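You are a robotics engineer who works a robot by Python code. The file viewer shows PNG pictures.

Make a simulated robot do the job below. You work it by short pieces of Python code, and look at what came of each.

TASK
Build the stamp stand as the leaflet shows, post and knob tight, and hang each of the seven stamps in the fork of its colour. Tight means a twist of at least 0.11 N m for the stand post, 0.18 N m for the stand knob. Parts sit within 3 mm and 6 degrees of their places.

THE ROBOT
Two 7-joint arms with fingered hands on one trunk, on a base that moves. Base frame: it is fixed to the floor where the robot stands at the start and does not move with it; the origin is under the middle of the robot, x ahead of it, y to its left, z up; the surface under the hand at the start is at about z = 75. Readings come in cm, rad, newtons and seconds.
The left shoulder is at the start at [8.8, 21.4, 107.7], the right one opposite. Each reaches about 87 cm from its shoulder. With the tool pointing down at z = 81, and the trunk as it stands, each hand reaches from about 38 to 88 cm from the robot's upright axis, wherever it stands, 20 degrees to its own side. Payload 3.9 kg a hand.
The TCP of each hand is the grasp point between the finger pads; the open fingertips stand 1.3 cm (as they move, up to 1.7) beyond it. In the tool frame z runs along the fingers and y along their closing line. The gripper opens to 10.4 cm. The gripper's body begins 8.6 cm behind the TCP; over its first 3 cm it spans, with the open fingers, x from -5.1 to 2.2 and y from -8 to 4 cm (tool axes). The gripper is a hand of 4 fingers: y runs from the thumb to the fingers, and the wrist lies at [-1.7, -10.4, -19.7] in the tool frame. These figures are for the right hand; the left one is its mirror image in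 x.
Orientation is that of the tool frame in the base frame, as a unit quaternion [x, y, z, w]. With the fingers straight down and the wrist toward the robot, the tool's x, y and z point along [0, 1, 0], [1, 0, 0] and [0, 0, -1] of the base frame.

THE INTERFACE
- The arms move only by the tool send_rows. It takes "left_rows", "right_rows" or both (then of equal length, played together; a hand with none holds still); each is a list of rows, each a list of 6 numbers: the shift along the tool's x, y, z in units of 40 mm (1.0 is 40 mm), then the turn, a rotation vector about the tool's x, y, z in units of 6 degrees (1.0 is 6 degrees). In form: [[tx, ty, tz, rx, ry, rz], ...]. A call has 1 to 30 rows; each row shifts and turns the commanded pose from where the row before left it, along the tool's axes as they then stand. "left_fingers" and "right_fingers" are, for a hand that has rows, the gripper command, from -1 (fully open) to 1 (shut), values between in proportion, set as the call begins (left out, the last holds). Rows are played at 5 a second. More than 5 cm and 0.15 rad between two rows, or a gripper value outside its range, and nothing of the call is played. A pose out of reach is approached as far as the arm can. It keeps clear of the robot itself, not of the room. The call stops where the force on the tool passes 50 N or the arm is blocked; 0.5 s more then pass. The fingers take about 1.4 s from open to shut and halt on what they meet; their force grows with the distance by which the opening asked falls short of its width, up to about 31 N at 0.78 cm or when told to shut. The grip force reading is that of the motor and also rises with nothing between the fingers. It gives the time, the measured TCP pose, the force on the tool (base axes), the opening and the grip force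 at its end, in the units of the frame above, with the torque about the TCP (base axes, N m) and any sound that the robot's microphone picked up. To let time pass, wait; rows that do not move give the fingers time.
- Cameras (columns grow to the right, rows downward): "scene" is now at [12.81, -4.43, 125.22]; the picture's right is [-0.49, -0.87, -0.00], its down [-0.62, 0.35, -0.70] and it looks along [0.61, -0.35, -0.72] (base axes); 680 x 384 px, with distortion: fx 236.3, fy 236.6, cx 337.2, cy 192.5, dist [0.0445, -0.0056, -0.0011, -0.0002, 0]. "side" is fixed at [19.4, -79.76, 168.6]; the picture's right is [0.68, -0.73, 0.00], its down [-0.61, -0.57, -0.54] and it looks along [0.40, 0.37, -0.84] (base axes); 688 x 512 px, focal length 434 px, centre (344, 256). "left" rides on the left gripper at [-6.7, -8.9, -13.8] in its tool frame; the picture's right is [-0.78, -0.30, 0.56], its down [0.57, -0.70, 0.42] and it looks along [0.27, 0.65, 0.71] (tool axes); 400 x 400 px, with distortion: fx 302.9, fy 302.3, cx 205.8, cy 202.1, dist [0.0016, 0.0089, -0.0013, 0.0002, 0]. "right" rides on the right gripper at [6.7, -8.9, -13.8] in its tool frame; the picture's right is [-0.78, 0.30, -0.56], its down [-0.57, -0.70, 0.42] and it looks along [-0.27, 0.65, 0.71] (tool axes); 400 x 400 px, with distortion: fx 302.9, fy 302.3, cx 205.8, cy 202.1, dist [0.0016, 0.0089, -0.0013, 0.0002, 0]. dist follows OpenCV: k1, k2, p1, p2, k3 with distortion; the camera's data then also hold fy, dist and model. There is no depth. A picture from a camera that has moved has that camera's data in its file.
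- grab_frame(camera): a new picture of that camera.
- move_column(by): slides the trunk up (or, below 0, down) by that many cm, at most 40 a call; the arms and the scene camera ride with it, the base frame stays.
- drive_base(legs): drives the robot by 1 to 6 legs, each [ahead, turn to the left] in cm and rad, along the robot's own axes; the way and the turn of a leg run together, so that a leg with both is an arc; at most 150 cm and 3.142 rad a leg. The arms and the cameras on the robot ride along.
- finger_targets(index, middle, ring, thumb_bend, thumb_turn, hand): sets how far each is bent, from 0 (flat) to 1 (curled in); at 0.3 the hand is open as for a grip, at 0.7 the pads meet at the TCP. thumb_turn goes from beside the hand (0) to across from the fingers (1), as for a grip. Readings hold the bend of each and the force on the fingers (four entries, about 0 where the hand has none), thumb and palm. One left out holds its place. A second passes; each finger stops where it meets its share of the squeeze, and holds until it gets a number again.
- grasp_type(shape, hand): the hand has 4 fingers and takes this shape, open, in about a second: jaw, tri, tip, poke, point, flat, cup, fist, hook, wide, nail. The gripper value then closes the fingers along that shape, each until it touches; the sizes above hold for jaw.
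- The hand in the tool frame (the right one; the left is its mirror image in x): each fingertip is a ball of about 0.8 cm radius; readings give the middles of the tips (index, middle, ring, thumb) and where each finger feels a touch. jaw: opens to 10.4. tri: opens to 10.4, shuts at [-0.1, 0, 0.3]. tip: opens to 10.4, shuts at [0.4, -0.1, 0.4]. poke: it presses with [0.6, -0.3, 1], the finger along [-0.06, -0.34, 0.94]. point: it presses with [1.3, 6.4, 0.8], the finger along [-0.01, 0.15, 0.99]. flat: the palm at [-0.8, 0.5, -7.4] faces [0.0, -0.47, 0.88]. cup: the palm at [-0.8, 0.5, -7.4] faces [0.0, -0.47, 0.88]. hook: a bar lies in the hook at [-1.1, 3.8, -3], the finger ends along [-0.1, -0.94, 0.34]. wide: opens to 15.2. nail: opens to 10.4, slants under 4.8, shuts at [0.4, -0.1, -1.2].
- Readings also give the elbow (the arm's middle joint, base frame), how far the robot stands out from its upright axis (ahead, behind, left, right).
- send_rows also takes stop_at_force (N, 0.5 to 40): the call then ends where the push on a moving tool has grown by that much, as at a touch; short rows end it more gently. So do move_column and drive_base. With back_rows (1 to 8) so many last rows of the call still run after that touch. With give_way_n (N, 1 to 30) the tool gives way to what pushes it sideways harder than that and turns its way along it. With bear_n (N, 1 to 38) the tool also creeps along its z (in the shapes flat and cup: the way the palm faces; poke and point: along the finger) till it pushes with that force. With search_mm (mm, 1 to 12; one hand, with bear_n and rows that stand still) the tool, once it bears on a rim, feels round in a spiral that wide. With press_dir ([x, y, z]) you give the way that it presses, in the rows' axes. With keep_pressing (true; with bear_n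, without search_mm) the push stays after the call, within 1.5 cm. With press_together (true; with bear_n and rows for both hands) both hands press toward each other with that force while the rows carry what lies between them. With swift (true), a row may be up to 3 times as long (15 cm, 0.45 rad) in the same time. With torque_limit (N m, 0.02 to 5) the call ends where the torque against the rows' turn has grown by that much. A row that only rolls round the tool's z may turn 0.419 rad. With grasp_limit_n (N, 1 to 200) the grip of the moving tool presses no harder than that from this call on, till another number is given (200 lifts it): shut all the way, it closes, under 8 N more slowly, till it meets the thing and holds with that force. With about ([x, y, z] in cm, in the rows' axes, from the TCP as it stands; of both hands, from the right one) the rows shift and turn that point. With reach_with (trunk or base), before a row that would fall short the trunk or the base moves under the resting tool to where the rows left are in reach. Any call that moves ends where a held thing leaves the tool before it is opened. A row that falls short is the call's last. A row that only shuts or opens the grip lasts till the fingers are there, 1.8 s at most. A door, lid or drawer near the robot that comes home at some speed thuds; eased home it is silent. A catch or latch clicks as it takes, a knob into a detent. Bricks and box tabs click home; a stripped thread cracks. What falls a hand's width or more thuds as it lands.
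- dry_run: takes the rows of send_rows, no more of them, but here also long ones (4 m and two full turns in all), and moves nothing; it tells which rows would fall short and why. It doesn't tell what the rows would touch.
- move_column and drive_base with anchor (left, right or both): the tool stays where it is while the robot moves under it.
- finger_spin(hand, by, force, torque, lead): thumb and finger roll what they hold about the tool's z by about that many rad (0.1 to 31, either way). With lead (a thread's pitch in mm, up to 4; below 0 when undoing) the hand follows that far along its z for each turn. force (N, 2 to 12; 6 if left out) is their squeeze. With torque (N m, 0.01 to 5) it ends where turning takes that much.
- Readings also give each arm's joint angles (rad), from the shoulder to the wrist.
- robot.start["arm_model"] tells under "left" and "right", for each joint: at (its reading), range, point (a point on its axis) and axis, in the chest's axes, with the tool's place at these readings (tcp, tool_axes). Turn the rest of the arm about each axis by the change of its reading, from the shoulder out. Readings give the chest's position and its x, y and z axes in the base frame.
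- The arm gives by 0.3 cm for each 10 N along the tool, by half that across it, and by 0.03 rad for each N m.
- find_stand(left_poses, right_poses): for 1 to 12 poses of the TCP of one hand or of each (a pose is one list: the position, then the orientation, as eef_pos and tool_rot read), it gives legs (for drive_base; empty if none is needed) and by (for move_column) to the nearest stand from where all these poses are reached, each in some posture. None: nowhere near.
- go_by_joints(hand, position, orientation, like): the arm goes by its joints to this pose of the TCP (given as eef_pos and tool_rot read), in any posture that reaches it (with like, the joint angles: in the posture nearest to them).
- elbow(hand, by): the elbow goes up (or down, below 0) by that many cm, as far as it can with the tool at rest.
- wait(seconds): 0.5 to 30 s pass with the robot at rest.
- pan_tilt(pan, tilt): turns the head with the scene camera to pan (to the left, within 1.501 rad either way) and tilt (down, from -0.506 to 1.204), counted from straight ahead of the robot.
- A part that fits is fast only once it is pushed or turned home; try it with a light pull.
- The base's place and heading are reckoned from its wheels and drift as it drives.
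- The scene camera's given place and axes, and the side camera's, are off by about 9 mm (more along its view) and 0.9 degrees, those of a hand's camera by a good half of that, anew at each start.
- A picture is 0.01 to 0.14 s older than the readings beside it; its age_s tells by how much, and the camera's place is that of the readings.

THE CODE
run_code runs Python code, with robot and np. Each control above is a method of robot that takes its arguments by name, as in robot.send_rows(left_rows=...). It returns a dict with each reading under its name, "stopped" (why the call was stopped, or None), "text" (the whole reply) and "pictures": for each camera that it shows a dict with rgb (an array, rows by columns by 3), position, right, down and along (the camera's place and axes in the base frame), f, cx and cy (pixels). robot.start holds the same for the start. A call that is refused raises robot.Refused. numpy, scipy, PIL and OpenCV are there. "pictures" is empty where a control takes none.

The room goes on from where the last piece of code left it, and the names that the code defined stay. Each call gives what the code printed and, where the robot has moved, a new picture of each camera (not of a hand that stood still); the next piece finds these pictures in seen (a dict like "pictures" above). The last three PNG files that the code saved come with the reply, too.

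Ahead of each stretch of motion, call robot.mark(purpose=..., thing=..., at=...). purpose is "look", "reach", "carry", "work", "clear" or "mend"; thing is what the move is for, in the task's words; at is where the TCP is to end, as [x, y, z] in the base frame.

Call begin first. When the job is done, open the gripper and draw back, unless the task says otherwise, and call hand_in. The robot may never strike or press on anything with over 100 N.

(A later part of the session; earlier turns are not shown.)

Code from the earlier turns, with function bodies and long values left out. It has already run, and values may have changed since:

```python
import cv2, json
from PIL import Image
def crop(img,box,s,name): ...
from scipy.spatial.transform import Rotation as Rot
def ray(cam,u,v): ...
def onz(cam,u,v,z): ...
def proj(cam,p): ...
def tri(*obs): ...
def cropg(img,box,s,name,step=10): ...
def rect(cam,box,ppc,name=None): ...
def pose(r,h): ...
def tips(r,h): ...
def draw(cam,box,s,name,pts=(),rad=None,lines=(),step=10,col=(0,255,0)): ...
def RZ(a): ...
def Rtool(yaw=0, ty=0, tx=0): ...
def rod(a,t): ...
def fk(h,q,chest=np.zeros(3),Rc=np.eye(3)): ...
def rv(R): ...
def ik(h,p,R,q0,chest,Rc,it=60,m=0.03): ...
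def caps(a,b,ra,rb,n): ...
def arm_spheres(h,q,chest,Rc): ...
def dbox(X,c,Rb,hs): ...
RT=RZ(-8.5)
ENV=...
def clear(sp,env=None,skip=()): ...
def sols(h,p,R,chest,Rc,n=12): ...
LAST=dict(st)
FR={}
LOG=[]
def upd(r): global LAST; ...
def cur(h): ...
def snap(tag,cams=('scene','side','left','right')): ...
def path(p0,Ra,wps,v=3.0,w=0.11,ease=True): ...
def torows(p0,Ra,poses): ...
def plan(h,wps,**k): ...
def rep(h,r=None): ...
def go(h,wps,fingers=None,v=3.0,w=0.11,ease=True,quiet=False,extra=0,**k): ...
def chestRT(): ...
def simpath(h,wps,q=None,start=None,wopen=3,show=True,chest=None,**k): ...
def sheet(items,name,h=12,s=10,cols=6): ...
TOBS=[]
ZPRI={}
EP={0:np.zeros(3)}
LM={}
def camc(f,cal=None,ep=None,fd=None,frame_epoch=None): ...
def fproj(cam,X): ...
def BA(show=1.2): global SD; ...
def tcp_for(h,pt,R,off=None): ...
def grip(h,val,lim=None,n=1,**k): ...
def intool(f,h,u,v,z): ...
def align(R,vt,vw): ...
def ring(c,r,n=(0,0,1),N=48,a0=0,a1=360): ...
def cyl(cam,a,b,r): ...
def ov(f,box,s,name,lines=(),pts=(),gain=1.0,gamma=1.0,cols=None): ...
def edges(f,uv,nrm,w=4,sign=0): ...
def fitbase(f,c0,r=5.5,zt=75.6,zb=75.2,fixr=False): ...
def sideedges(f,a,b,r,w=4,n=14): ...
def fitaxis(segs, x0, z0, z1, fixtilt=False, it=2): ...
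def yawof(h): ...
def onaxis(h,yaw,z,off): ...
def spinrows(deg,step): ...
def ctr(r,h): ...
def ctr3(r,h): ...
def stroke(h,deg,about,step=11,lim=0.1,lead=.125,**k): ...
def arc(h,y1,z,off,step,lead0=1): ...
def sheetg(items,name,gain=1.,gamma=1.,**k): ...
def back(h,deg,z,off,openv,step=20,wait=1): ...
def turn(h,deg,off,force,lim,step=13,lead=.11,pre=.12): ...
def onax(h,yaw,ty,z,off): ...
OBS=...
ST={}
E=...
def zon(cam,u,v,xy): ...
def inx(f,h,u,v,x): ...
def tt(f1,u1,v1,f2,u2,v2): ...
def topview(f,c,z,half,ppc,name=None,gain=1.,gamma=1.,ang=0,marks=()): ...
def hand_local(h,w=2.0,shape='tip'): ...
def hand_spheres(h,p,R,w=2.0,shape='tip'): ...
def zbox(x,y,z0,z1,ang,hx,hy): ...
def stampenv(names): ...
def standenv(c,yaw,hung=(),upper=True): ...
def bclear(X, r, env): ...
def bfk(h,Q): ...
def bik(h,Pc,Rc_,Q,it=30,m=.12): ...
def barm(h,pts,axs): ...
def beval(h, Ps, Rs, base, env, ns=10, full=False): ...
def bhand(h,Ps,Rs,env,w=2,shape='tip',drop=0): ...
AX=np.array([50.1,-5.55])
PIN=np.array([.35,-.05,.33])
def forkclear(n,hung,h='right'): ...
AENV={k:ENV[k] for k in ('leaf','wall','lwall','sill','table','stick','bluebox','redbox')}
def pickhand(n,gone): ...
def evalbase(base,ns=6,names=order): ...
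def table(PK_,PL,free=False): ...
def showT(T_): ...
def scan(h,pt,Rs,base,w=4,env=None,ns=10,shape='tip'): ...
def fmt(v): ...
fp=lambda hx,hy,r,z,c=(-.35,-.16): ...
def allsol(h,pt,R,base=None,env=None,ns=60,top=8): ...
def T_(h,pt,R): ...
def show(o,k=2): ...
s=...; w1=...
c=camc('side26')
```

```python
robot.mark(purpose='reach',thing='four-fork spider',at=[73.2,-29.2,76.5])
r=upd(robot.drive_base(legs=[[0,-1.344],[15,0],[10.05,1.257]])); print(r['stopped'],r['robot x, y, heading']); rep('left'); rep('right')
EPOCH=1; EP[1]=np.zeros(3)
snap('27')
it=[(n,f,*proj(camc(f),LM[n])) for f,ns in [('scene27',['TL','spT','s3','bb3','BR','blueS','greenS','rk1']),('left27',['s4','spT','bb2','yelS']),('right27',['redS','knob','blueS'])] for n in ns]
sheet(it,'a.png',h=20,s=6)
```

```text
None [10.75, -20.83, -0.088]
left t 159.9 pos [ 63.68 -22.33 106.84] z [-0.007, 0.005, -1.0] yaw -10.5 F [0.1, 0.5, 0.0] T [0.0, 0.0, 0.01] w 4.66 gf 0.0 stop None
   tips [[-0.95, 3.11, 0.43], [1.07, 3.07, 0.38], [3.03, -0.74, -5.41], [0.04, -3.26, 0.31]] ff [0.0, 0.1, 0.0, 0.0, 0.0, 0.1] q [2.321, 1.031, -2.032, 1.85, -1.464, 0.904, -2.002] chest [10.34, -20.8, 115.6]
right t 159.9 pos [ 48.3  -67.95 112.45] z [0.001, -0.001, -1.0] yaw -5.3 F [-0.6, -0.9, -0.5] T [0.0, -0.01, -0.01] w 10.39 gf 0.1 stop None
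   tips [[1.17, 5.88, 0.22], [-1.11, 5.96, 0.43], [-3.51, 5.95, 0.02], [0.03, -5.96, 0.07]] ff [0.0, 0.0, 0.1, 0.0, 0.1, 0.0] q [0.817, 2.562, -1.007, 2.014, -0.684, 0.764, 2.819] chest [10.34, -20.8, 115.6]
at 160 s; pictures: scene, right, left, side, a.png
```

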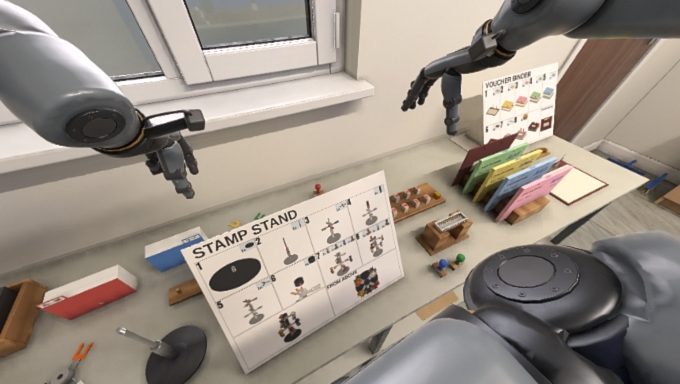

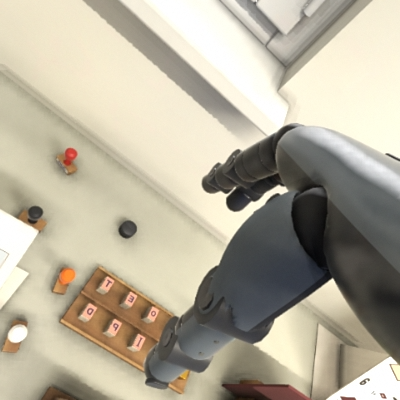

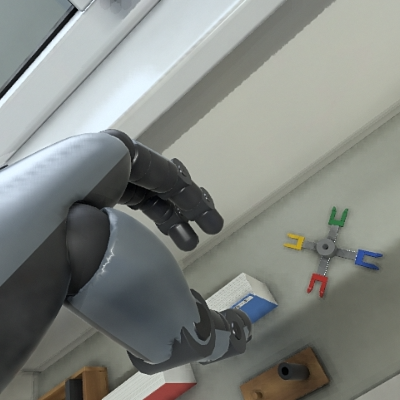

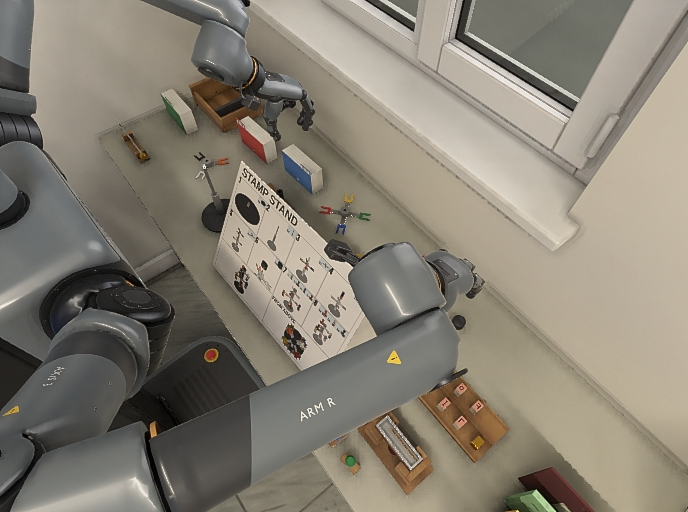

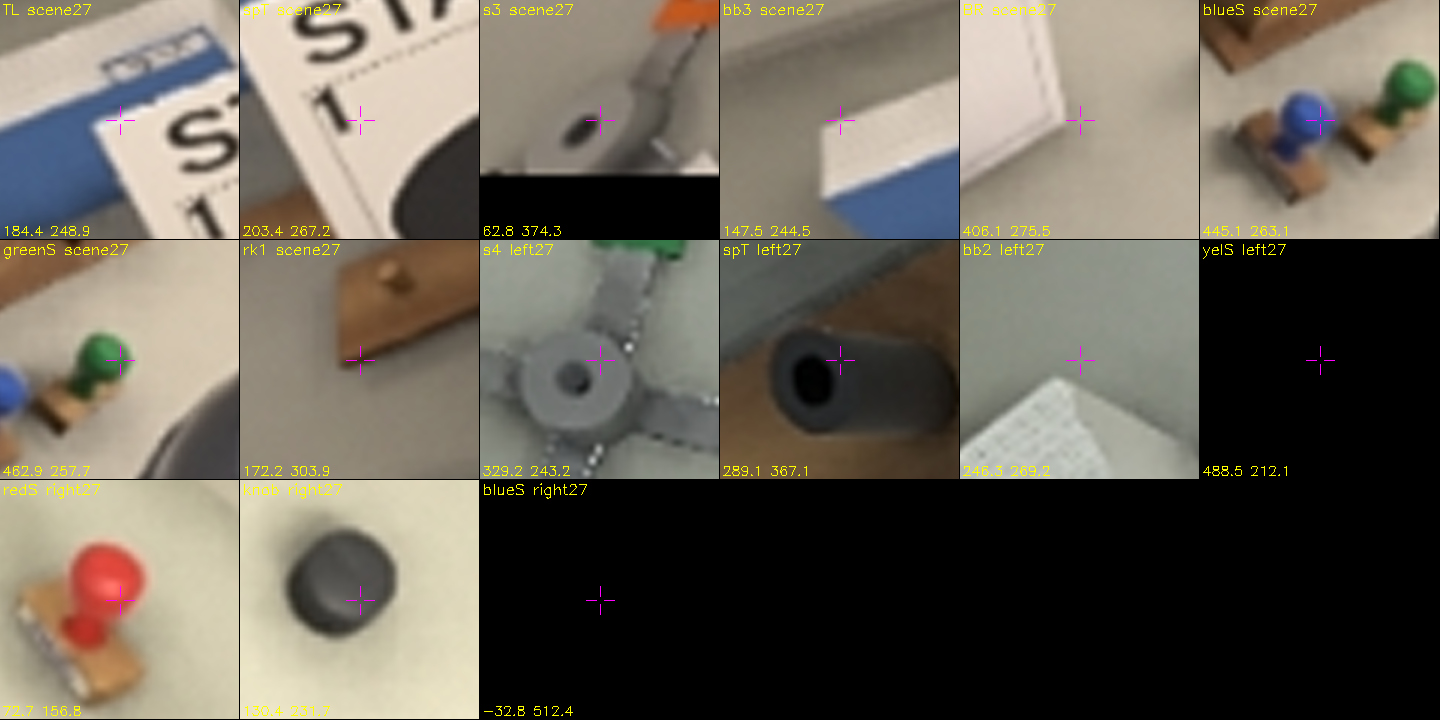

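```python
OBS+=[('TL','scene27',179.7,249.8,.5),('s3','scene27',59.7,376.2,.5),('bb3','scene27',144.2,245.6,.5),('BR','scene27',403.6,276,.6),('blueS','scene27',442.7,262.6,.5),('greenS','scene27',460.3,257.5,.5),('rk1','scene27',168.7,304.7,.6),
('s4','left27',324.9,246.3,.4),('spT','left27',284.7,370.4,.4),('bb2','left27',242.3,271.8,.4),('redS','right27',70.5,153.6,.5),('knob','right27',127.7,227.6,.6),('TR','side25',378.3,292.2,.5),('TR','scene25',442.3,128,.6),('TR','scene27',384,170.3,.8)]
for n,(h_,a,b) in E.items():
    if n in('black','orange','white'): OBS.append((n+'S','side25',*h_,.5))
OBS+=[('blackS','right27',35.3,212.5,.6),('orangeS','right27',67.7,274.8,.6),('whiteS','right27',17.5,333,.6)]
for n in ('blackS','orangeS','whiteS','redS','yelS','blueS','greenS'): ZPRI[n]=(79.2,.15)
TOBS+=[(tips(FR['right25']['rd'],'right')[0],'right25',212.5,181.7,1.)]
BA()
for n in LM: print(n,LM[n],SD[n])
it=[(n,f,u,v) for n,f,u,v,s in OBS if f in('right27',) or n=='TR']; sheet(it,'a.png',h=14,s=8)
print(fitbase('scene27',np.r_[AX,0],zt=75.6,zb=75.1))
```

```text
scene [ 0.71 -0.25 -1.13] [-0.54  0.01 -0.23] sd [0.14 0.12 0.08] [0.13 0.13 0.09]
side [ 0.17 -0.18  0.51] [-0.2  -0.21  0.32] sd [0.3  0.27 0.19] [0.15 0.16 0.13]
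left [-0.36 -0.52  0.4 ] [-0.17 -0.54 -0.03] sd [0.06 0.05 0.08] [0.11 0.14 0.12]
right [ 0.38  0.18 -0.7 ] [-0.24  0.03  0.4 ] sd [0.11 0.1  0.22] [0.2  0.21 0.2 ]
EP {0: (array([0., 0.]), np.float64(0.0)), 1: (array([-0.04, -0.31]), np.float64(-0.3))} cost 62.92609960847915
[('tip', 'left0', [1.3, 0.6]), ('tip', 'left1', [-2.0, -0.2]), ('tip', 'right0', [-1.5, -0.2]), ('tip', 'right25', [1.5, 1.0]), ('bb2', 'side0', [-0.1, 1.8])]
BR [ 34.69 -57.46  75.45] [0.14 0.16 0.27]
TL [ 53.77 -17.05 101.45] [0.09 0.07 0.06]
bb1 [ 72.01 -17.2   75.17] [0.19 0.1  0.25]
bb2 [ 75.86 -17.58  82.69] [0.12 0.08 0.11]
bb3 [77.09 -5.   82.71] [0.13 0.09 0.1 ]
bh [ 72.74 -10.91  76.08] [0.19 0.09 0.25]
blueS [ 30.7  -66.55  79.19] [0.12 0.13 0.11]
ft [ 57.68 -17.33  75.34] [0.11 0.09 0.11]
greenS [ 29.09 -71.69  79.2 ] [0.12 0.14 0.11]
psh [64.14 -7.96 83.35] [0.12 0.08 0.15]
ptop [64.39 -7.87 93.62] [0.13 0.08 0.13]
rk1 [62.31 -5.14 75.41] [0.13 0.09 0.18]
rk2 [ 60.51 -16.9   75.44] [0.15 0.09 0.25]
s3 [59.13 13.45 76.77] [0.16 0.16 0.19]
s4 [ 73.36 -28.48  76.6 ] [0.1  0.09 0.09]
spT [ 63.05 -14.82  82.02] [0.09 0.07 0.07]
stud [49.8 -5.5 78. ] [0.12 0.09 0.2 ]
basec [49.77 -5.47 75.6 ] [0.12 0.09 0.16]
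knob [ 67.6  -69.64  76.5 ] [0.16 0.14 0.15]
redS [ 73.7  -54.51  79.2 ] [0.14 0.11 0.1 ]
yelS [ 63.31 -42.6   79.18] [0.12 0.14 0.09]
TR [ 49.66 -59.07 101.44] [0.14 0.12 0.17]
blackS [ 61.03 -55.57  79.21] [0.14 0.12 0.15]
orangeS [ 54.56 -64.09  79.22] [0.14 0.12 0.15]
whiteS [ 45.56 -62.26  79.2 ] [0.13 0.12 0.15]
(array([50.16, -4.91]), np.float64(5.654487160818465), np.int64(54), np.float64(0.025546218108164265))
at 160 s; pictures: a.png
```

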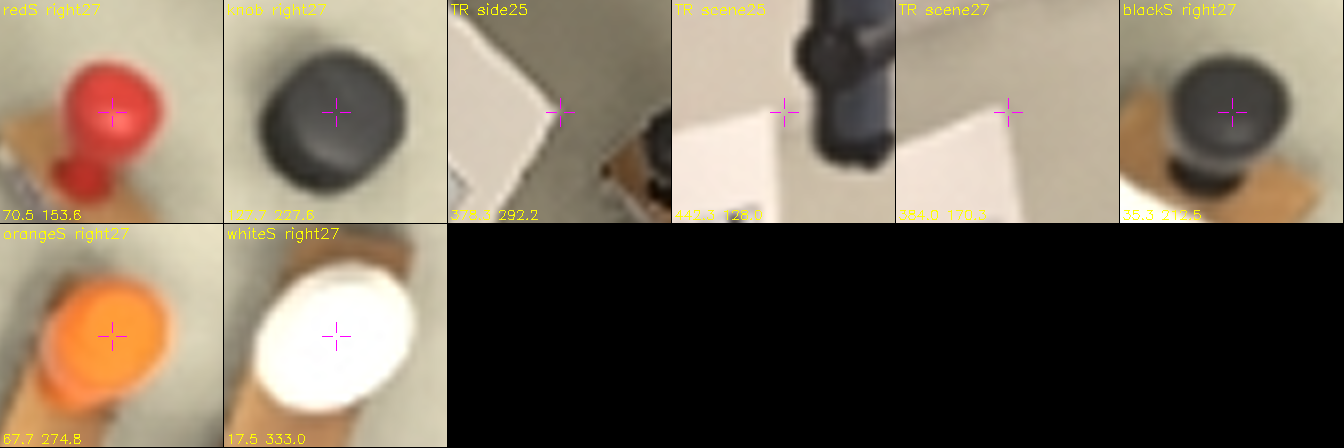

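```python
Rb=RZ(np.degrees(EP[1][2])); tb=np.r_[EP[1][:2],0]
to1=lambda p:Rb.T@(np.array(p,float)-tb)
ENV['table']=(np.array([29.9,-36.4,73.5])+RT[:,0]*27,RT,np.array([27,150,1.5]))
ENV={k:(to1(c),Rb.T@R_b,hs) for k,(c,R_b,hs) in ENV.items()}; AENV={k:ENV[k] for k in AENV}
for n,k in dict(yellow='yelS',red='redS',black='blackS',orange='orangeS',white='whiteS',blue='blueS',green='greenS').items(): ST[n]=(LM[k],ST[n][1]+.3)
AX=np.array([50.16,-4.92]); stp={'st':zbox(*AX,75,94.5,0,1,1)}
c_,R_c=chestRT(); BASE=(*c_,np.degrees(np.arctan2(R_c[1,0],R_c[0,0]))); print(BASE)
for lab,h,pt,R in [('s4 -15','right',(73.36,-28.5,76.1),Rtool(-15,25)),('s4 0','right',(73.36,-28.5,76.1),Rtool(0,25)),('s4 -15 pitch','right',(73.36,-28.5,76.1),Rtool(-15,25,8)),
   ('spacer -60','right',(63,-14.8,81),Rtool(-60)),('spacer -80','right',(63,-14.8,81),Rtool(-80)),('spacer -50,-15','right',(63,-14.8,81),Rtool(-50,-15)),('spacer 90','right',(63,-14.8,81),Rtool(90,10)),('spacer L-60','left',(63,-14.8,81),Rtool(-60)),('spacer L-30','left',(63,-14.8,81),Rtool(-30,-15)),
   ('s3 L 30','left',(59.1,13.5,76.1),Rtool(28)),('s3 L -32','left',(59.1,13.5,76.1),Rtool(-32)),('top L 0','left',(*AX,95.5),Rtool(0)),('top L -50','left',(*AX,95.5),Rtool(-50)),('top L 60','left',(*AX,95.5),Rtool(60))]:
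    print(lab,'hand %.1f'%bhand(h,(np.array(pt)-R@PIN)[None],R[None],{k:v for k,v in ENV.items() if k not in('table','rack')},4)[0]); allsol(h,pt,R,env=stp,top=4,ns=100)
```

```text
(np.float64(10.34), np.float64(-20.8), np.float64(115.6), np.float64(-5.192353988601482))
s4 -15 hand 6.6
   4.5 [ 1.66  0.58 -2.14  1.39 -2.41  0.4  -0.82] elbow [ 45. -51. 120.]
   3.9 [ 1.83  0.38 -2.4   1.41 -2.59  0.34 -0.32] elbow [ 46. -44. 123.]
   2.5 [ 1.39  0.73 -1.77  1.39 -2.36  0.52 -1.25] elbow [ 43. -56. 115.]
   -1.5 [ 1.57  0.66 -2.29  1.55  0.12 -0.46  2.88] elbow [ 44. -54. 118.]
s4 0 hand 8.3
   6.0 [ 1.68  0.56 -2.25  1.27 -2.22  0.07 -1.16] elbow [ 45. -50. 120.]
   5.7 [ 1.72  0.53 -2.27  1.32 -2.55  0.11 -0.77] elbow [ 46. -49. 121.]
   5.1 [ 1.58  0.64 -2.17  1.24 -1.73  0.07 -1.78] elbow [ 45. -53. 119.]
   5.0 [ 1.64  0.6  -2.32  1.24 -1.31 -0.05 -2.09] elbow [ 45. -52. 119.]
s4 -15 pitch hand 8.0
   6.5 [ 1.72  0.52 -2.38  1.24 -1.5   0.09 -1.57] elbow [ 46. -49. 121.]
   4.9 [ 1.53  0.67 -2.03  1.24 -1.73  0.29 -1.67] elbow [ 44. -54. 117.]
   0.6 [ 1.63  0.63 -2.36  1.48  0.2  -0.23  2.88] elbow [ 45. -53. 119.]
   0.4 [ 1.23  0.75 -1.56  1.26 -1.96  0.52 -1.83] elbow [ 42. -58. 111.]
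spacer -60 hand 4.9
   3.6 [ 2.11 -0.19 -2.43  1.03 -0.92  1.14 -0.93] elbow [ 41. -27. 124.]
   3.6 [ 1.92 -0.06 -2.13  1.   -1.33  1.33 -0.86] elbow [ 44. -31. 122.]
   3.6 [ 1.71  0.03 -1.82  1.01 -1.72  1.52 -0.85] elbow [ 45. -35. 118.]
   2.1 [ 1.47  0.07 -1.48  1.04 -2.13  1.73 -0.91] elbow [ 45. -37. 112.]
spacer -80 hand 6.3
   5.6 [ 1.97 -0.24 -2.45  0.78 -0.81  1.39 -0.79] elbow [ 42. -27. 120.]
   4.7 [ 1.8  -0.13 -2.08  0.75 -1.27  1.55 -0.72] elbow [ 43. -30. 118.]
   3.5 [ 1.62 -0.07 -1.73  0.75 -1.7   1.71 -0.71] elbow [ 44. -33. 114.]
   2.0 [ 1.74 -0.05 -1.88  1.18  1.68 -1.61  2.82] elbow [ 44. -32. 118.]
spacer -50,-15 hand 3.6
   5.3 [ 1.99 -0.25 -2.45  0.79 -0.91  1.34 -1.33] elbow [ 41. -27. 121.]
   5.0 [ 1.82 -0.15 -2.11  0.76 -1.34  1.49 -1.27] elbow [ 43. -30. 118.]
   4.0 [ 1.66 -0.09 -1.79  0.76 -1.73  1.63 -1.27] elbow [ 44. -32. 115.]
   2.3 [ 1.47 -0.06 -1.44  0.79 -2.17  1.79 -1.32] elbow [ 44. -34. 111.]
spacer 90 hand 3.8
   8.9 [ 1.94  0.07 -2.44  1.01 -2.64 -0.84 -1.52] elbow [ 45. -35. 123.]
   6.9 [ 1.65  0.39 -1.83  1.24  2.61 -0.74 -1.  ] elbow [ 46. -45. 119.]
   5.6 [ 1.78  0.3  -2.4   1.19  0.35  0.73  1.44] elbow [ 46. -43. 121.]
   5.1 [ 1.61  0.39 -2.12  1.1  -0.13  0.76  1.7 ] elbow [ 46. -46. 117.]
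spacer L-60 hand 3.7
   6.0 [ 0.89  1.16 -1.18  1.71 -1.59  0.65  2.8 ] elbow [ 40.  22. 110.]
   6.0 [ 0.59  1.   -0.77  1.7  -1.79  0.88  2.76] elbow [ 37.  21. 104.]
   6.0 [ 1.27  1.2  -1.69  1.72 -1.32  0.41  2.75] elbow [ 42.  20. 117.]
   6.0 [ 2.01  0.81 -2.45  1.8  -2.68 -0.09 -1.57] elbow [ 46.   7. 131.]
spacer L-30 hand 1.9
   3.7 [ 1.43  1.22 -1.89  1.77 -1.59  0.26 -2.64] elbow [ 43.  20. 120.]
   3.7 [ 1.1   1.25 -1.48  1.78 -1.71  0.43 -2.68] elbow [ 40.  22. 115.]
   3.7 [ 1.91  0.96 -2.39  1.8  -2.24  0.02 -1.6 ] elbow [ 46.  11. 129.]
   3.7 [ 0.82  1.21 -1.13  1.78 -1.8   0.59 -2.75] elbow [ 38.  23. 110.]
s3 L 30 hand 6.9
   9.8 [-0.26  1.05  0.    2.01 -2.66  1.17 -2.15] elbow [ 19.  26. 101.]
   9.8 [ 1.48  1.61 -2.45  2.16  0.15 -0.83  2.3 ] elbow [ 33.  26. 123.]
   9.8 [ 1.15  1.67 -2.07  2.18  0.18 -0.87  2.18] elbow [ 31.  27. 120.]
   9.8 [ 0.56  1.67 -1.41  2.19  0.24 -0.92  2.02] elbow [ 28.  29. 117.]
s3 L -32 hand 7.1
   15.7 [-0.31  1.34 -0.19  2.04  1.18 -0.6  -0.06] elbow [ 19.  29. 108.]
   15.4 [-0.32  0.96  0.02  2.03  1.07 -0.93 -0.25] elbow [17. 25. 99.]
   15.4 [ 0.44  1.76 -1.23  2.06  0.95 -0.14  0.45] elbow [ 26.  29. 119.]
   15.1 [ 0.06  1.7  -0.77  2.06  1.13 -0.25  0.24] elbow [ 25.  29. 117.]
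top L 0 hand 9.6
top L -50 hand 6.7
   18.3 [ 0.43  2.1  -0.67  2.38 -1.06  0.46  2.74] elbow [ 23.  26. 129.]
   17.4 [ 0.92  2.04 -1.14  2.39 -1.2   0.54  2.83] elbow [ 22.  27. 127.]
   17.0 [ 1.28  2.02 -1.5   2.39 -1.27  0.58  2.86] elbow [ 22.  28. 126.]
   16.7 [ 1.85  2.03 -2.08  2.38 -1.36  0.63  2.88] elbow [ 22.  28. 125.]
top L 60 hand 7.2
   13.0 [ 1.53  1.31 -1.42  2.34 -1.84  1.89 -0.69] elbow [ 41.  20. 124.]
   13.0 [ 1.92  1.28 -1.83  2.34 -1.73  1.69 -0.64] elbow [ 41.  18. 130.]
   13.0 [ 2.52  0.98 -2.45  2.31 -1.48  1.23 -0.62] elbow [ 37.   9. 141.]
at 160 s; pictures: none, as the robot has not moved
```

```python
wl=[T_('left',(62,-2,107),Rtool(15)),T_('left',(61,17,102),Rtool(55))]
o=simpath('left',wl); show(o,4); dl=robot.dry_run(left_rows=plan('left',wl))['text']; print(dl)
def jsim(h,q1,q0=None,env=None,w=4,n=25,shape='tip',pr=True):
    q0=np.array(LAST[h+'_joint angles']) if q0 is None else q0; c,Rc=chestRT(); out=[]
    for s in np.linspace(0,1,n):
        q=q0+(q1-q0)*s; t,Rt,pts,_=fk(h,q,c,Rc); e={**ENV,**(env or {})}
        out.append((t,clear(arm_spheres(h,q,c,Rc),e),clear(hand_spheres(h,t,Rt,w,shape),e),Rt))
    T=np.array([o[0] for o in out]); d=(T[-1]-T[0])/np.linalg.norm(T[-1]-T[0]); dev=np.linalg.norm(np.cross(T-T[0],d),axis=1).max()
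    if pr: print('dev %.1f minz %.1f'%(dev,T[:,2].min()),'arm',min(o[1] for o in out),'hand',min(o[2] for o in out))
    return out
c,Rc=chestRT()
w2=[T_('right',(66,-32,108),Rtool(-15,25)),T_('right',(72,-29,92),Rtool(-15,25)),T_('right',(73.36,-28.5,76.1),Rtool(-15,25))]
q=np.array([1.72,.52,-2.25,1.39,-2.45,.38,-.63])
for p_,R_2 in path(*w2[2],[w2[1],w2[0]]): q,e=ik('right',p_,R_2,q,c,Rc,m=.1)
print(q,e); qA=q; jsim('right',qA,w=10)
w3=w2[1:]+[T_('right',(72,-27,90),Rtool(-15,25)),T_('right',(67,-13,99),Rtool(-20,25)),T_('right',(*AX,97),Rtool(-20,25)),T_('right',(*AX,85.2),Rtool(-20,25))]
o=simpath('right',w3,q=qA,start=w2[0]); show(o,3)
```

```text
max ik err 0.02 arm (np.float64(16.76737748199791), 'leaf') hand (np.float64(7.896732291632516), 'leaf') q end [ 2.49  1.96 -2.43  2.02 -1.97  1.48 -1.65]
[[ 63.59 -21.37 106.9    2.33   1.05  -2.04   1.86  -1.47   0.91  -1.99   0.02  16.77   8.39]
 [ 62.66 -10.73 107.29   2.43   1.34  -2.18   2.03  -1.56   1.03  -1.91   0.    18.2    9.59]
 [ 61.8    0.58 107.23   2.52   1.66  -2.31   2.11  -1.7    1.22  -1.88   0.    19.88  17.61]
 [ 61.06  11.68 104.52   2.53   1.89  -2.39   2.08  -1.89   1.42  -1.73   0.    17.43  21.15]
 [ 60.74  17.24 102.33   2.49   1.96  -2.43   2.02  -1.97   1.48  -1.65   0.01  16.9   20.03]]
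every row is in reach
left fingertips at the last pose, as now bent (base frame): [[63.4, 19.2, 101.8], [61.7, 20.4, 101.8], [58.0, 18.4, 107.6], [59.0, 14.7, 101.9]]
[ 2.5   1.15 -2.41  1.9  -1.31  0.48 -1.78] 0.0001475598791295517
dev 10.0 minz 107.7 arm (np.float64(14.334993805316305), 'leaf') hand (np.float64(7.6204487067163065), 'sill')
max ik err 0.01 arm (np.float64(3.103374180835414), 'leaf') hand (np.float64(2.3723473576377163), 'leaf') q end [ 2.55 -0.14 -2.05  1.75 -1.82  0.7  -0.1 ]
[[ 66.4  -32.21 107.28   2.48   1.12  -2.41   1.89  -1.32   0.45  -1.76   0.    15.61   9.26]
 [ 69.8  -30.47 100.     2.35   0.87  -2.45   1.76  -1.46   0.29  -1.53   0.01  10.58   5.97]
 [ 72.01 -29.42  91.57   2.2    0.63  -2.45   1.63  -1.87   0.22  -1.01   0.     5.66   5.55]
 [ 73.01 -29.16  80.46   1.82   0.6   -2.23   1.48  -2.33   0.37  -0.78   0.     4.37   4.3 ]
 [ 73.23 -28.82  77.14   1.72   0.55  -2.2    1.41  -2.4    0.38  -0.75   0.01   4.77   6.07]
 [ 72.31 -27.9   87.64   2.04   0.62  -2.32   1.59  -2.09   0.33  -0.88   0.01   3.37   3.37]
 [ 70.7  -23.66  94.57   2.26   0.59  -2.35   1.65  -1.75   0.35  -1.03   0.     6.66   6.72]
 [ 67.81 -14.98  98.92   2.36   0.47  -2.22   1.63  -1.56   0.53  -1.03   0.     7.55   6.91]
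 [ 60.78  -9.53  98.88   2.49   0.34  -2.13   1.73  -1.57   0.62  -0.78   0.     6.75   4.82]
 [ 51.13  -5.73  97.75   2.65   0.23  -1.98   1.86  -1.56   0.72  -0.52   0.    12.17   3.77]
 [ 50.05  -5.37  93.08   2.63   0.08  -1.99   1.84  -1.66   0.7   -0.33   0.    10.86   3.27]
 [ 50.05  -5.37  85.35   2.55  -0.14  -2.05   1.75  -1.82   0.7   -0.1    0.     7.35   2.37]]
at 160 s; pictures: scene, side
```

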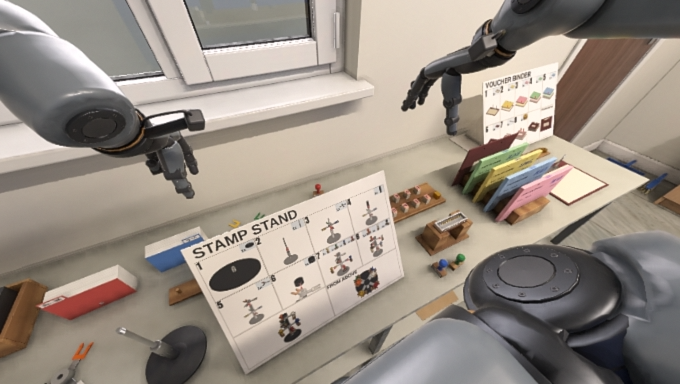

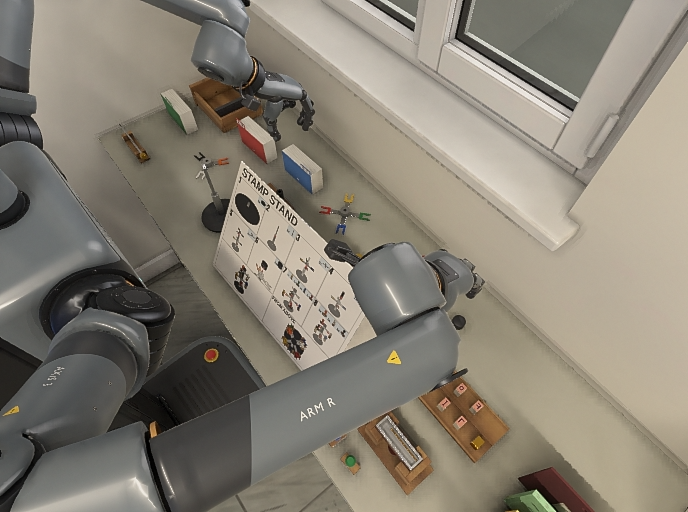

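```python
def quat(R): return [float(x) for x in Rot.from_matrix(R).as_quat()]
def gj(h,pose_,like):
    r=upd(robot.go_by_joints(hand=h,position=[float(x) for x in pose_[0]],orientation=quat(pose_[1]),like=[float(x) for x in like])); rep(h); return r
robot.mark(purpose='clear',thing='way to the four-fork spider',at=wl[-1][0].tolist())
go('left',wl,v=4)
robot.mark(purpose='reach',thing='four-fork spider',at=w2[2][0].tolist())
r=upd(robot.grasp_type(shape='tip',hand='right'))
gj('right',w2[0],qA)
snap('28')
it=[(n,f,*proj(camc(f),LM[n])) for f,ns in [('right28',['s4','spT','bb2','bb3','bb1','yelS','redS','blackS']),('left28',['s3'])] for n in ns]
sheet(it,'a.png',h=16,s=8,cols=5)
```

```text
left t 163.2 pos [ 60.72  17.21 102.09] z [0.002, -0.007, -1.0] yaw 54.7 F [0.3, 0.2, -0.3] T [0.0, 0.01, 0.0] w 4.66 gf 0.2 stop None
   tips [[-0.95, 3.11, 0.43], [1.07, 3.07, 0.38], [3.03, -0.74, -5.41], [0.04, -3.26, 0.31]] ff [0.1, 0.1, 0.0, 0.0, 0.0, 0.1] q [2.199, 1.962, -2.136, 2.037, -1.953, 1.459, -1.649] chest [10.37, -20.76, 115.64]
right t 169.2 pos [ 66.03 -32.45 108.1 ] z [0.111, 0.405, -0.908] yaw -15.1 F [0.1, -0.1, 1.0] T [-0.03, 0.0, -0.02] w 9.81 gf 0.0 stop None
   tips [[1.14, 5.79, 0.21], [-1.09, -0.39, -4.62], [-3.06, -0.72, -5.37], [0.03, -5.96, 0.07]] ff [0.0, 0.1, 0.1, 0.0, 0.0, 0.0] q [2.459, 1.178, -2.349, 1.906, -1.37, 0.52, -1.756] chest [10.25, -20.7, 115.66]
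at 169 s; pictures: scene, right, left, side, a.png
```

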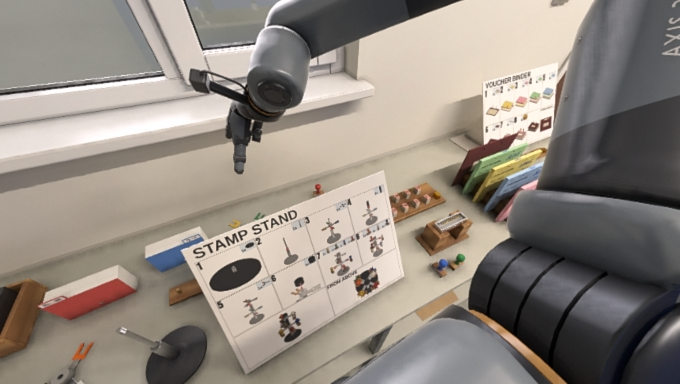

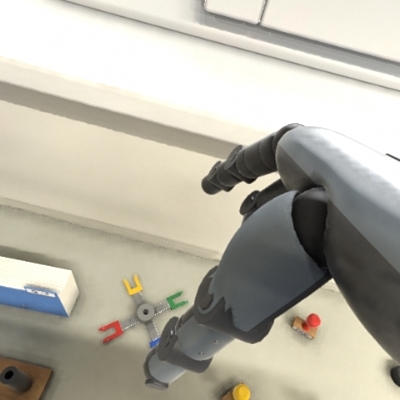

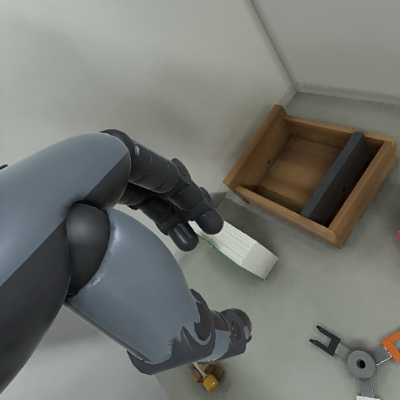

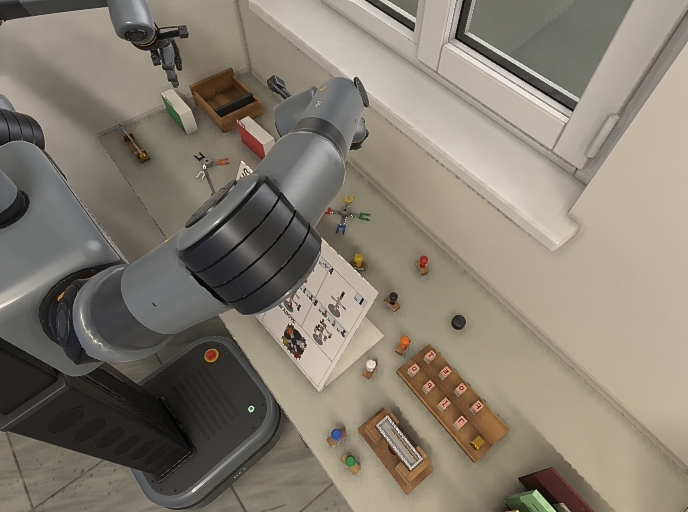

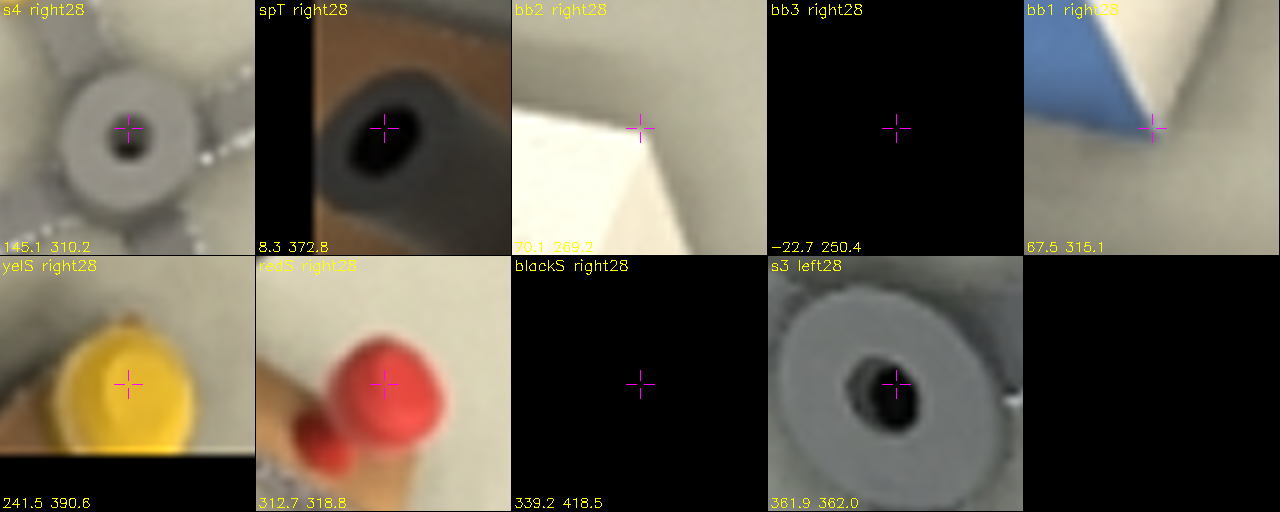

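```python
OBS+=[('s4','right28',145.2,311.4,.4),('spT','right28',8.2,374.5,.5),('bb2','right28',70.8,269.8,.5),('bb1','right28',68,316.4,.5),('redS','right28',312.7,320.3,.5),('s3','left28',360.2,363.3,.4)]
R4=Rtool(-12,25)
def armcl(h,env=None,w=4,shape='tip'):
    q=np.array(LAST[h+'_joint angles']); e={k:v for k,v in {**ENV,**(env or {})}.items() if k!='table'}; print('  clearance arm',clear(arm_spheres(h,q,*chestRT()),e),'hand',clear(hand_spheres(h,*cur(h),w,shape),e),'elbow',LAST[h+'_elbow'])
w2=[T_('right',(72,-29.5,98),R4),T_('right',(74,-28.7,86),R4)]
o=simpath('right',w2+[T_('right',(73.36,-28.5,76.1),R4)]); print(robot.dry_run(right_rows=plan('right',w2+[T_('right',(73.36,-28.5,76.1),R4)]))['text'])
go('right',w2,fingers=.1); armcl('right')
snap('29',('right','scene','side'))
it=[(n,'right29',*proj(camc('right29'),LM[n])) for n in ['s4','bb2','bb1','yelS','redS']]+[('i','right29',*proj(camc('right29'),tips(LAST,'right')[0]))]
sheet(it,'a.png',h=20,s=6,cols=6)
```

```text
max ik err 0.02 arm (np.float64(4.5916279345905), 'leaf') hand (np.float64(4.332552676656368), 'sill') q end [ 1.64  0.6  -2.13  1.36 -2.35  0.34 -0.94]
every row is in reach
right fingertips at the last pose, as now bent (base frame): [[79.1, -28.8, 76.5], [72.2, -31.6, 80.0], [71.5, -33.6, 79.9], [67.3, -27.5, 76.2]]
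right t 171.9 pos [ 73.78 -29.    86.12] z [0.08, 0.415, -0.906] yaw -11.7 F [-0.2, -0.1, -0.5] T [0.0, -0.04, -0.01] w 4.5 gf 0.0 stop None
   tips [[1.0, 2.93, 0.45], [-1.07, -0.34, -4.62], [-3.06, -0.72, -5.37], [0.02, -3.23, 0.22]] ff [0.0, 0.0, 0.0, 0.0, 0.0, 0.0] q [1.847, 0.744, -2.159, 1.489, -1.957, 0.325, -1.288] chest [10.25, -20.7, 115.69]
  clearance arm (np.float64(4.963445680471446), 'leaf') hand (np.float64(4.989961768318259), 'leaf') elbow [43.15, -53.0, 126.89]
at 172 s; pictures: scene, right, side, a.png
```

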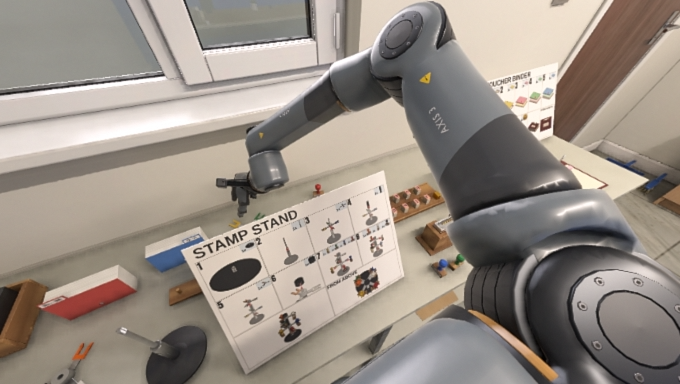

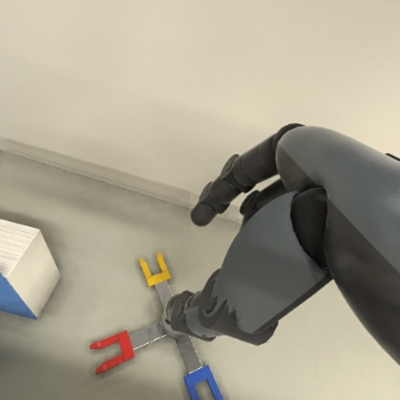

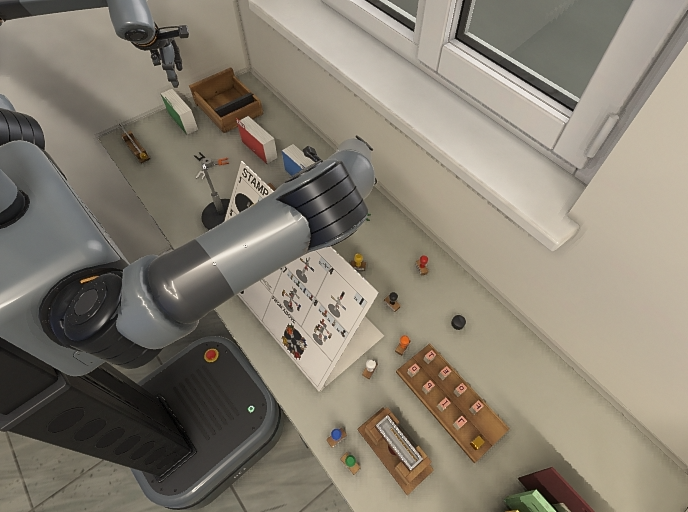

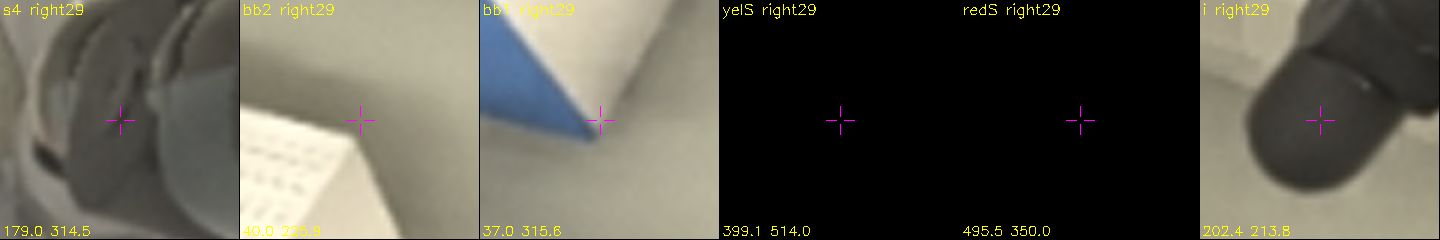

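```python
OBS+=[('bb2','right29',39.2,228.8,.5),('bb1','right29',36.6,319.2,.5)]; TOBS+=[(tips(LAST,'right')[0],'right29',201.1,214.9,1.)]
BA(); print(LM['s4'])
go('right',[T_('right',(*LM['s4'][:2],78.6),R4)],v=2.2); armcl('right')
snap('30',('right',))
c=camc('right30'); s4=LM['s4']
ov('right30',(60,170,300,400),5,'a.png',[ring(s4,1.3),ring(s4,.43)]+[ring(t,.75,c['position']-t) for t in tips(LAST,'right')[[0,3]]])
```

```text
scene [ 0.78 -0.28 -1.14] [-0.59 -0.03 -0.32] sd [0.11 0.12 0.07] [0.12 0.11 0.07]
side [ 0.25 -0.27  0.6 ] [-0.25 -0.27  0.32] sd [0.28 0.27 0.18] [0.15 0.16 0.11]
left [-0.37 -0.54  0.37] [-0.26 -0.49 -0.08] sd [0.05 0.05 0.07] [0.1  0.12 0.1 ]
right [ 0.46  0.12 -0.62] [-0.29 -0.14  0.38] sd [0.08 0.07 0.11] [0.15 0.15 0.13]
EP {0: (array([0., 0.]), np.float64(0.0)), 1: (array([ 0.06, -0.24]), np.float64(-0.35))} cost 67.9488798870758
[('tip', 'left1', [-2.3, -0.5]), ('tip', 'right0', [-1.7, 0.3]), ('tip', 'right25', [1.2, 1.5]), ('tip', 'scene1', [-0.2, -1.2]), ('bb2', 'side0', [0.1, 1.8])]
[ 73.24 -28.48  76.58]
right t 173.5 pos [ 73.24 -29.13  78.78] z [0.093, 0.416, -0.904] yaw -12.2 F [-0.7, 0.5, -0.1] T [0.03, -0.01, 0.0] w 4.5 gf 0.1 stop None
   tips [[1.0, 2.93, 0.45], [-1.07, -0.34, -4.62], [-3.06, -0.72, -5.37], [0.02, -3.23, 0.22]] ff [0.1, 0.0, 0.1, 0.0, 0.1, 0.1] q [1.621, 0.695, -2.026, 1.431, -2.309, 0.391, -1.08] chest [10.26, -20.71, 115.69]
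  clearance arm (np.float64(5.329259149657913), 'leaf') hand (np.float64(5.6310858458498645), 'leaf') elbow [44.36, -54.14, 120.37]
at 174 s; pictures: scene, right, side, a.png
```

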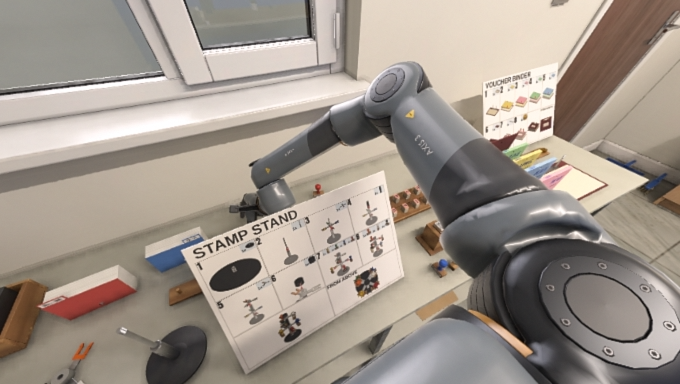

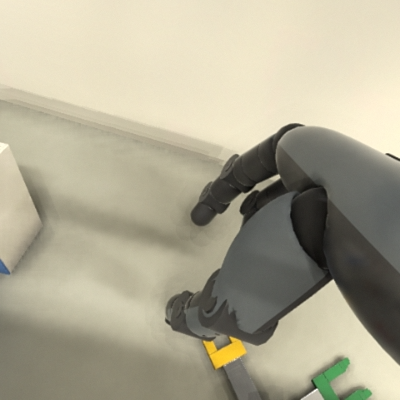

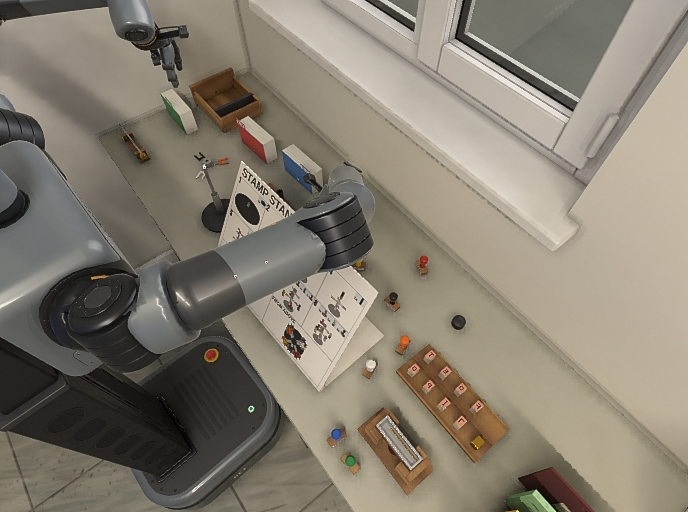

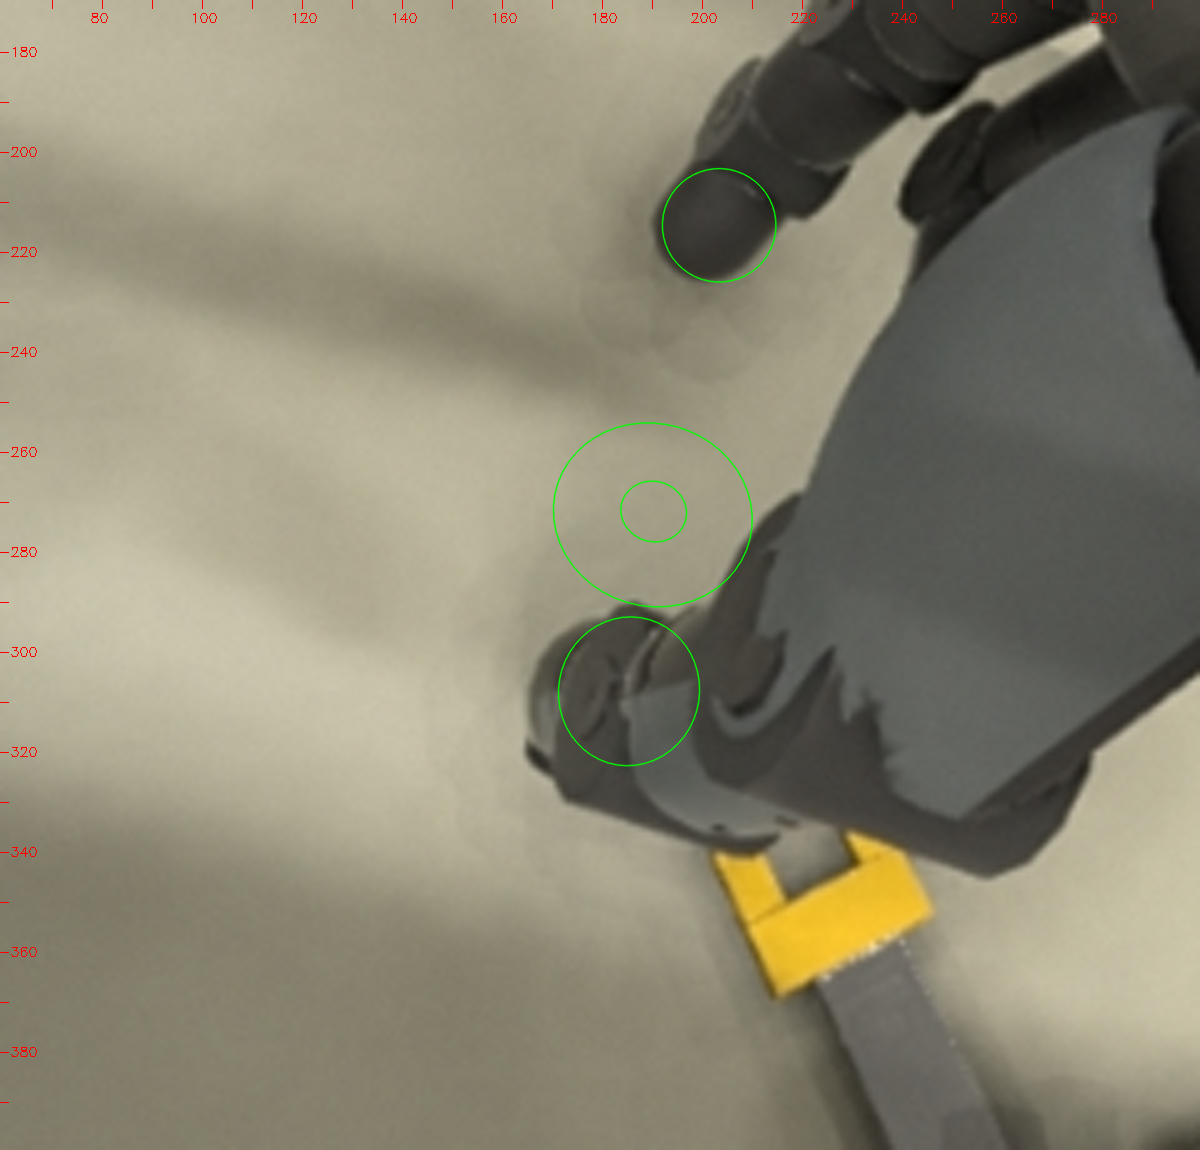

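```python
print(LOG[-1]['text'])
c=camc('right30')
for n,(u,v) in dict(yroot=(230,360),groot=(327,392),bb1=(10,273)).items(): print(n,onz(c,u,v,75.35))
print(proj(c,LM['bb1']),proj(c,LM['bb2']))
snap('31')
cropg(FR['scene31']['rgb'],(190,150,340,250),8,'a.png'); cropg(FR['side31']['rgb'],(280,140,420,290),8,'b.png'); cropg(FR['right31']['rgb'],(0,0,400,400),3,'c.png')
```

```text
time: 173.5
left_eef_pos: [60.74, 17.2, 102.11]
left_tool_rot: [0.304, 0.953, -0.002, 0.002]
left_ft_force: [0.3, -0.3, 0.2]
left_wrist_torque: [-0.03, 0.0, 0.02]
left_grip_width: 4.66
left_grip_force: 0.0
left_shape: tri
left_bend: [0.52, 0.52, 0.95, 0.5, 1.0]
left_finger forces: [0.1, 0.1, 0.1, 0.1, 0.0, 0.1]
left_fingertips: [[-0.95, 3.11, 0.43], [1.07, 3.07, 0.38], [3.03, -0.74, -5.41], [0.04, -3.26, 0.31]]
left_joint angles: [2.199, 1.96, -2.136, 2.039, -1.953, 1.459, -1.649]
left_elbow: [24.19, 27.91, 126.28]
right_eef_pos: [73.24, -29.13, 78.78]
right_tool_rot: [0.759, 0.613, 0.171, -0.136]
right_ft_force: [-0.7, 0.5, -0.1]
right_wrist_torque: [0.03, -0.01, 0.0]
right_grip_width: 4.5
right_grip_force: 0.1
right_shape: tip
right_bend: [0.52, 0.93, 0.95, 0.54, 1.0]
right_finger forces: [0.1, 0.0, 0.1, 0.0, 0.1, 0.1]
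right_fingertips: [[1.0, 2.93, 0.45], [-1.07, -0.34, -4.62], [-3.06, -0.72, -5.37], [0.02, -3.23, 0.22]]
right_joint angles: [1.621, 0.695, -2.026, 1.431, -2.309, 0.391, -1.08]
right_elbow: [44.36, -54.14, 120.37]
right joints allow a turn about the tool's z of: [2.094, -1.92]
trunk travel left (down, up): [-60.9, 33.1]
robot x, y, heading: [10.74, -20.83, -0.088]
stands out: [68.6, 24.0, 56.7, 37.9]
chest position: [10.26, -20.71, 115.69]
chest axes: [[0.9959, -0.0908, -0.0002], [0.0908, 0.9959, -0.0001], [0.0002, 0.0, 1.0]]
head pan, tilt: [-0.517, 0.798]
yroot [ 68.65 -31.59  75.35]
groot [ 67.7  -37.4   75.35]
bb1 [ 71.82 -17.42  75.35]
[  8.62 273.35] [  6.7  142.83]
at 174 s; pictures: a.png, b.png, c.png
```

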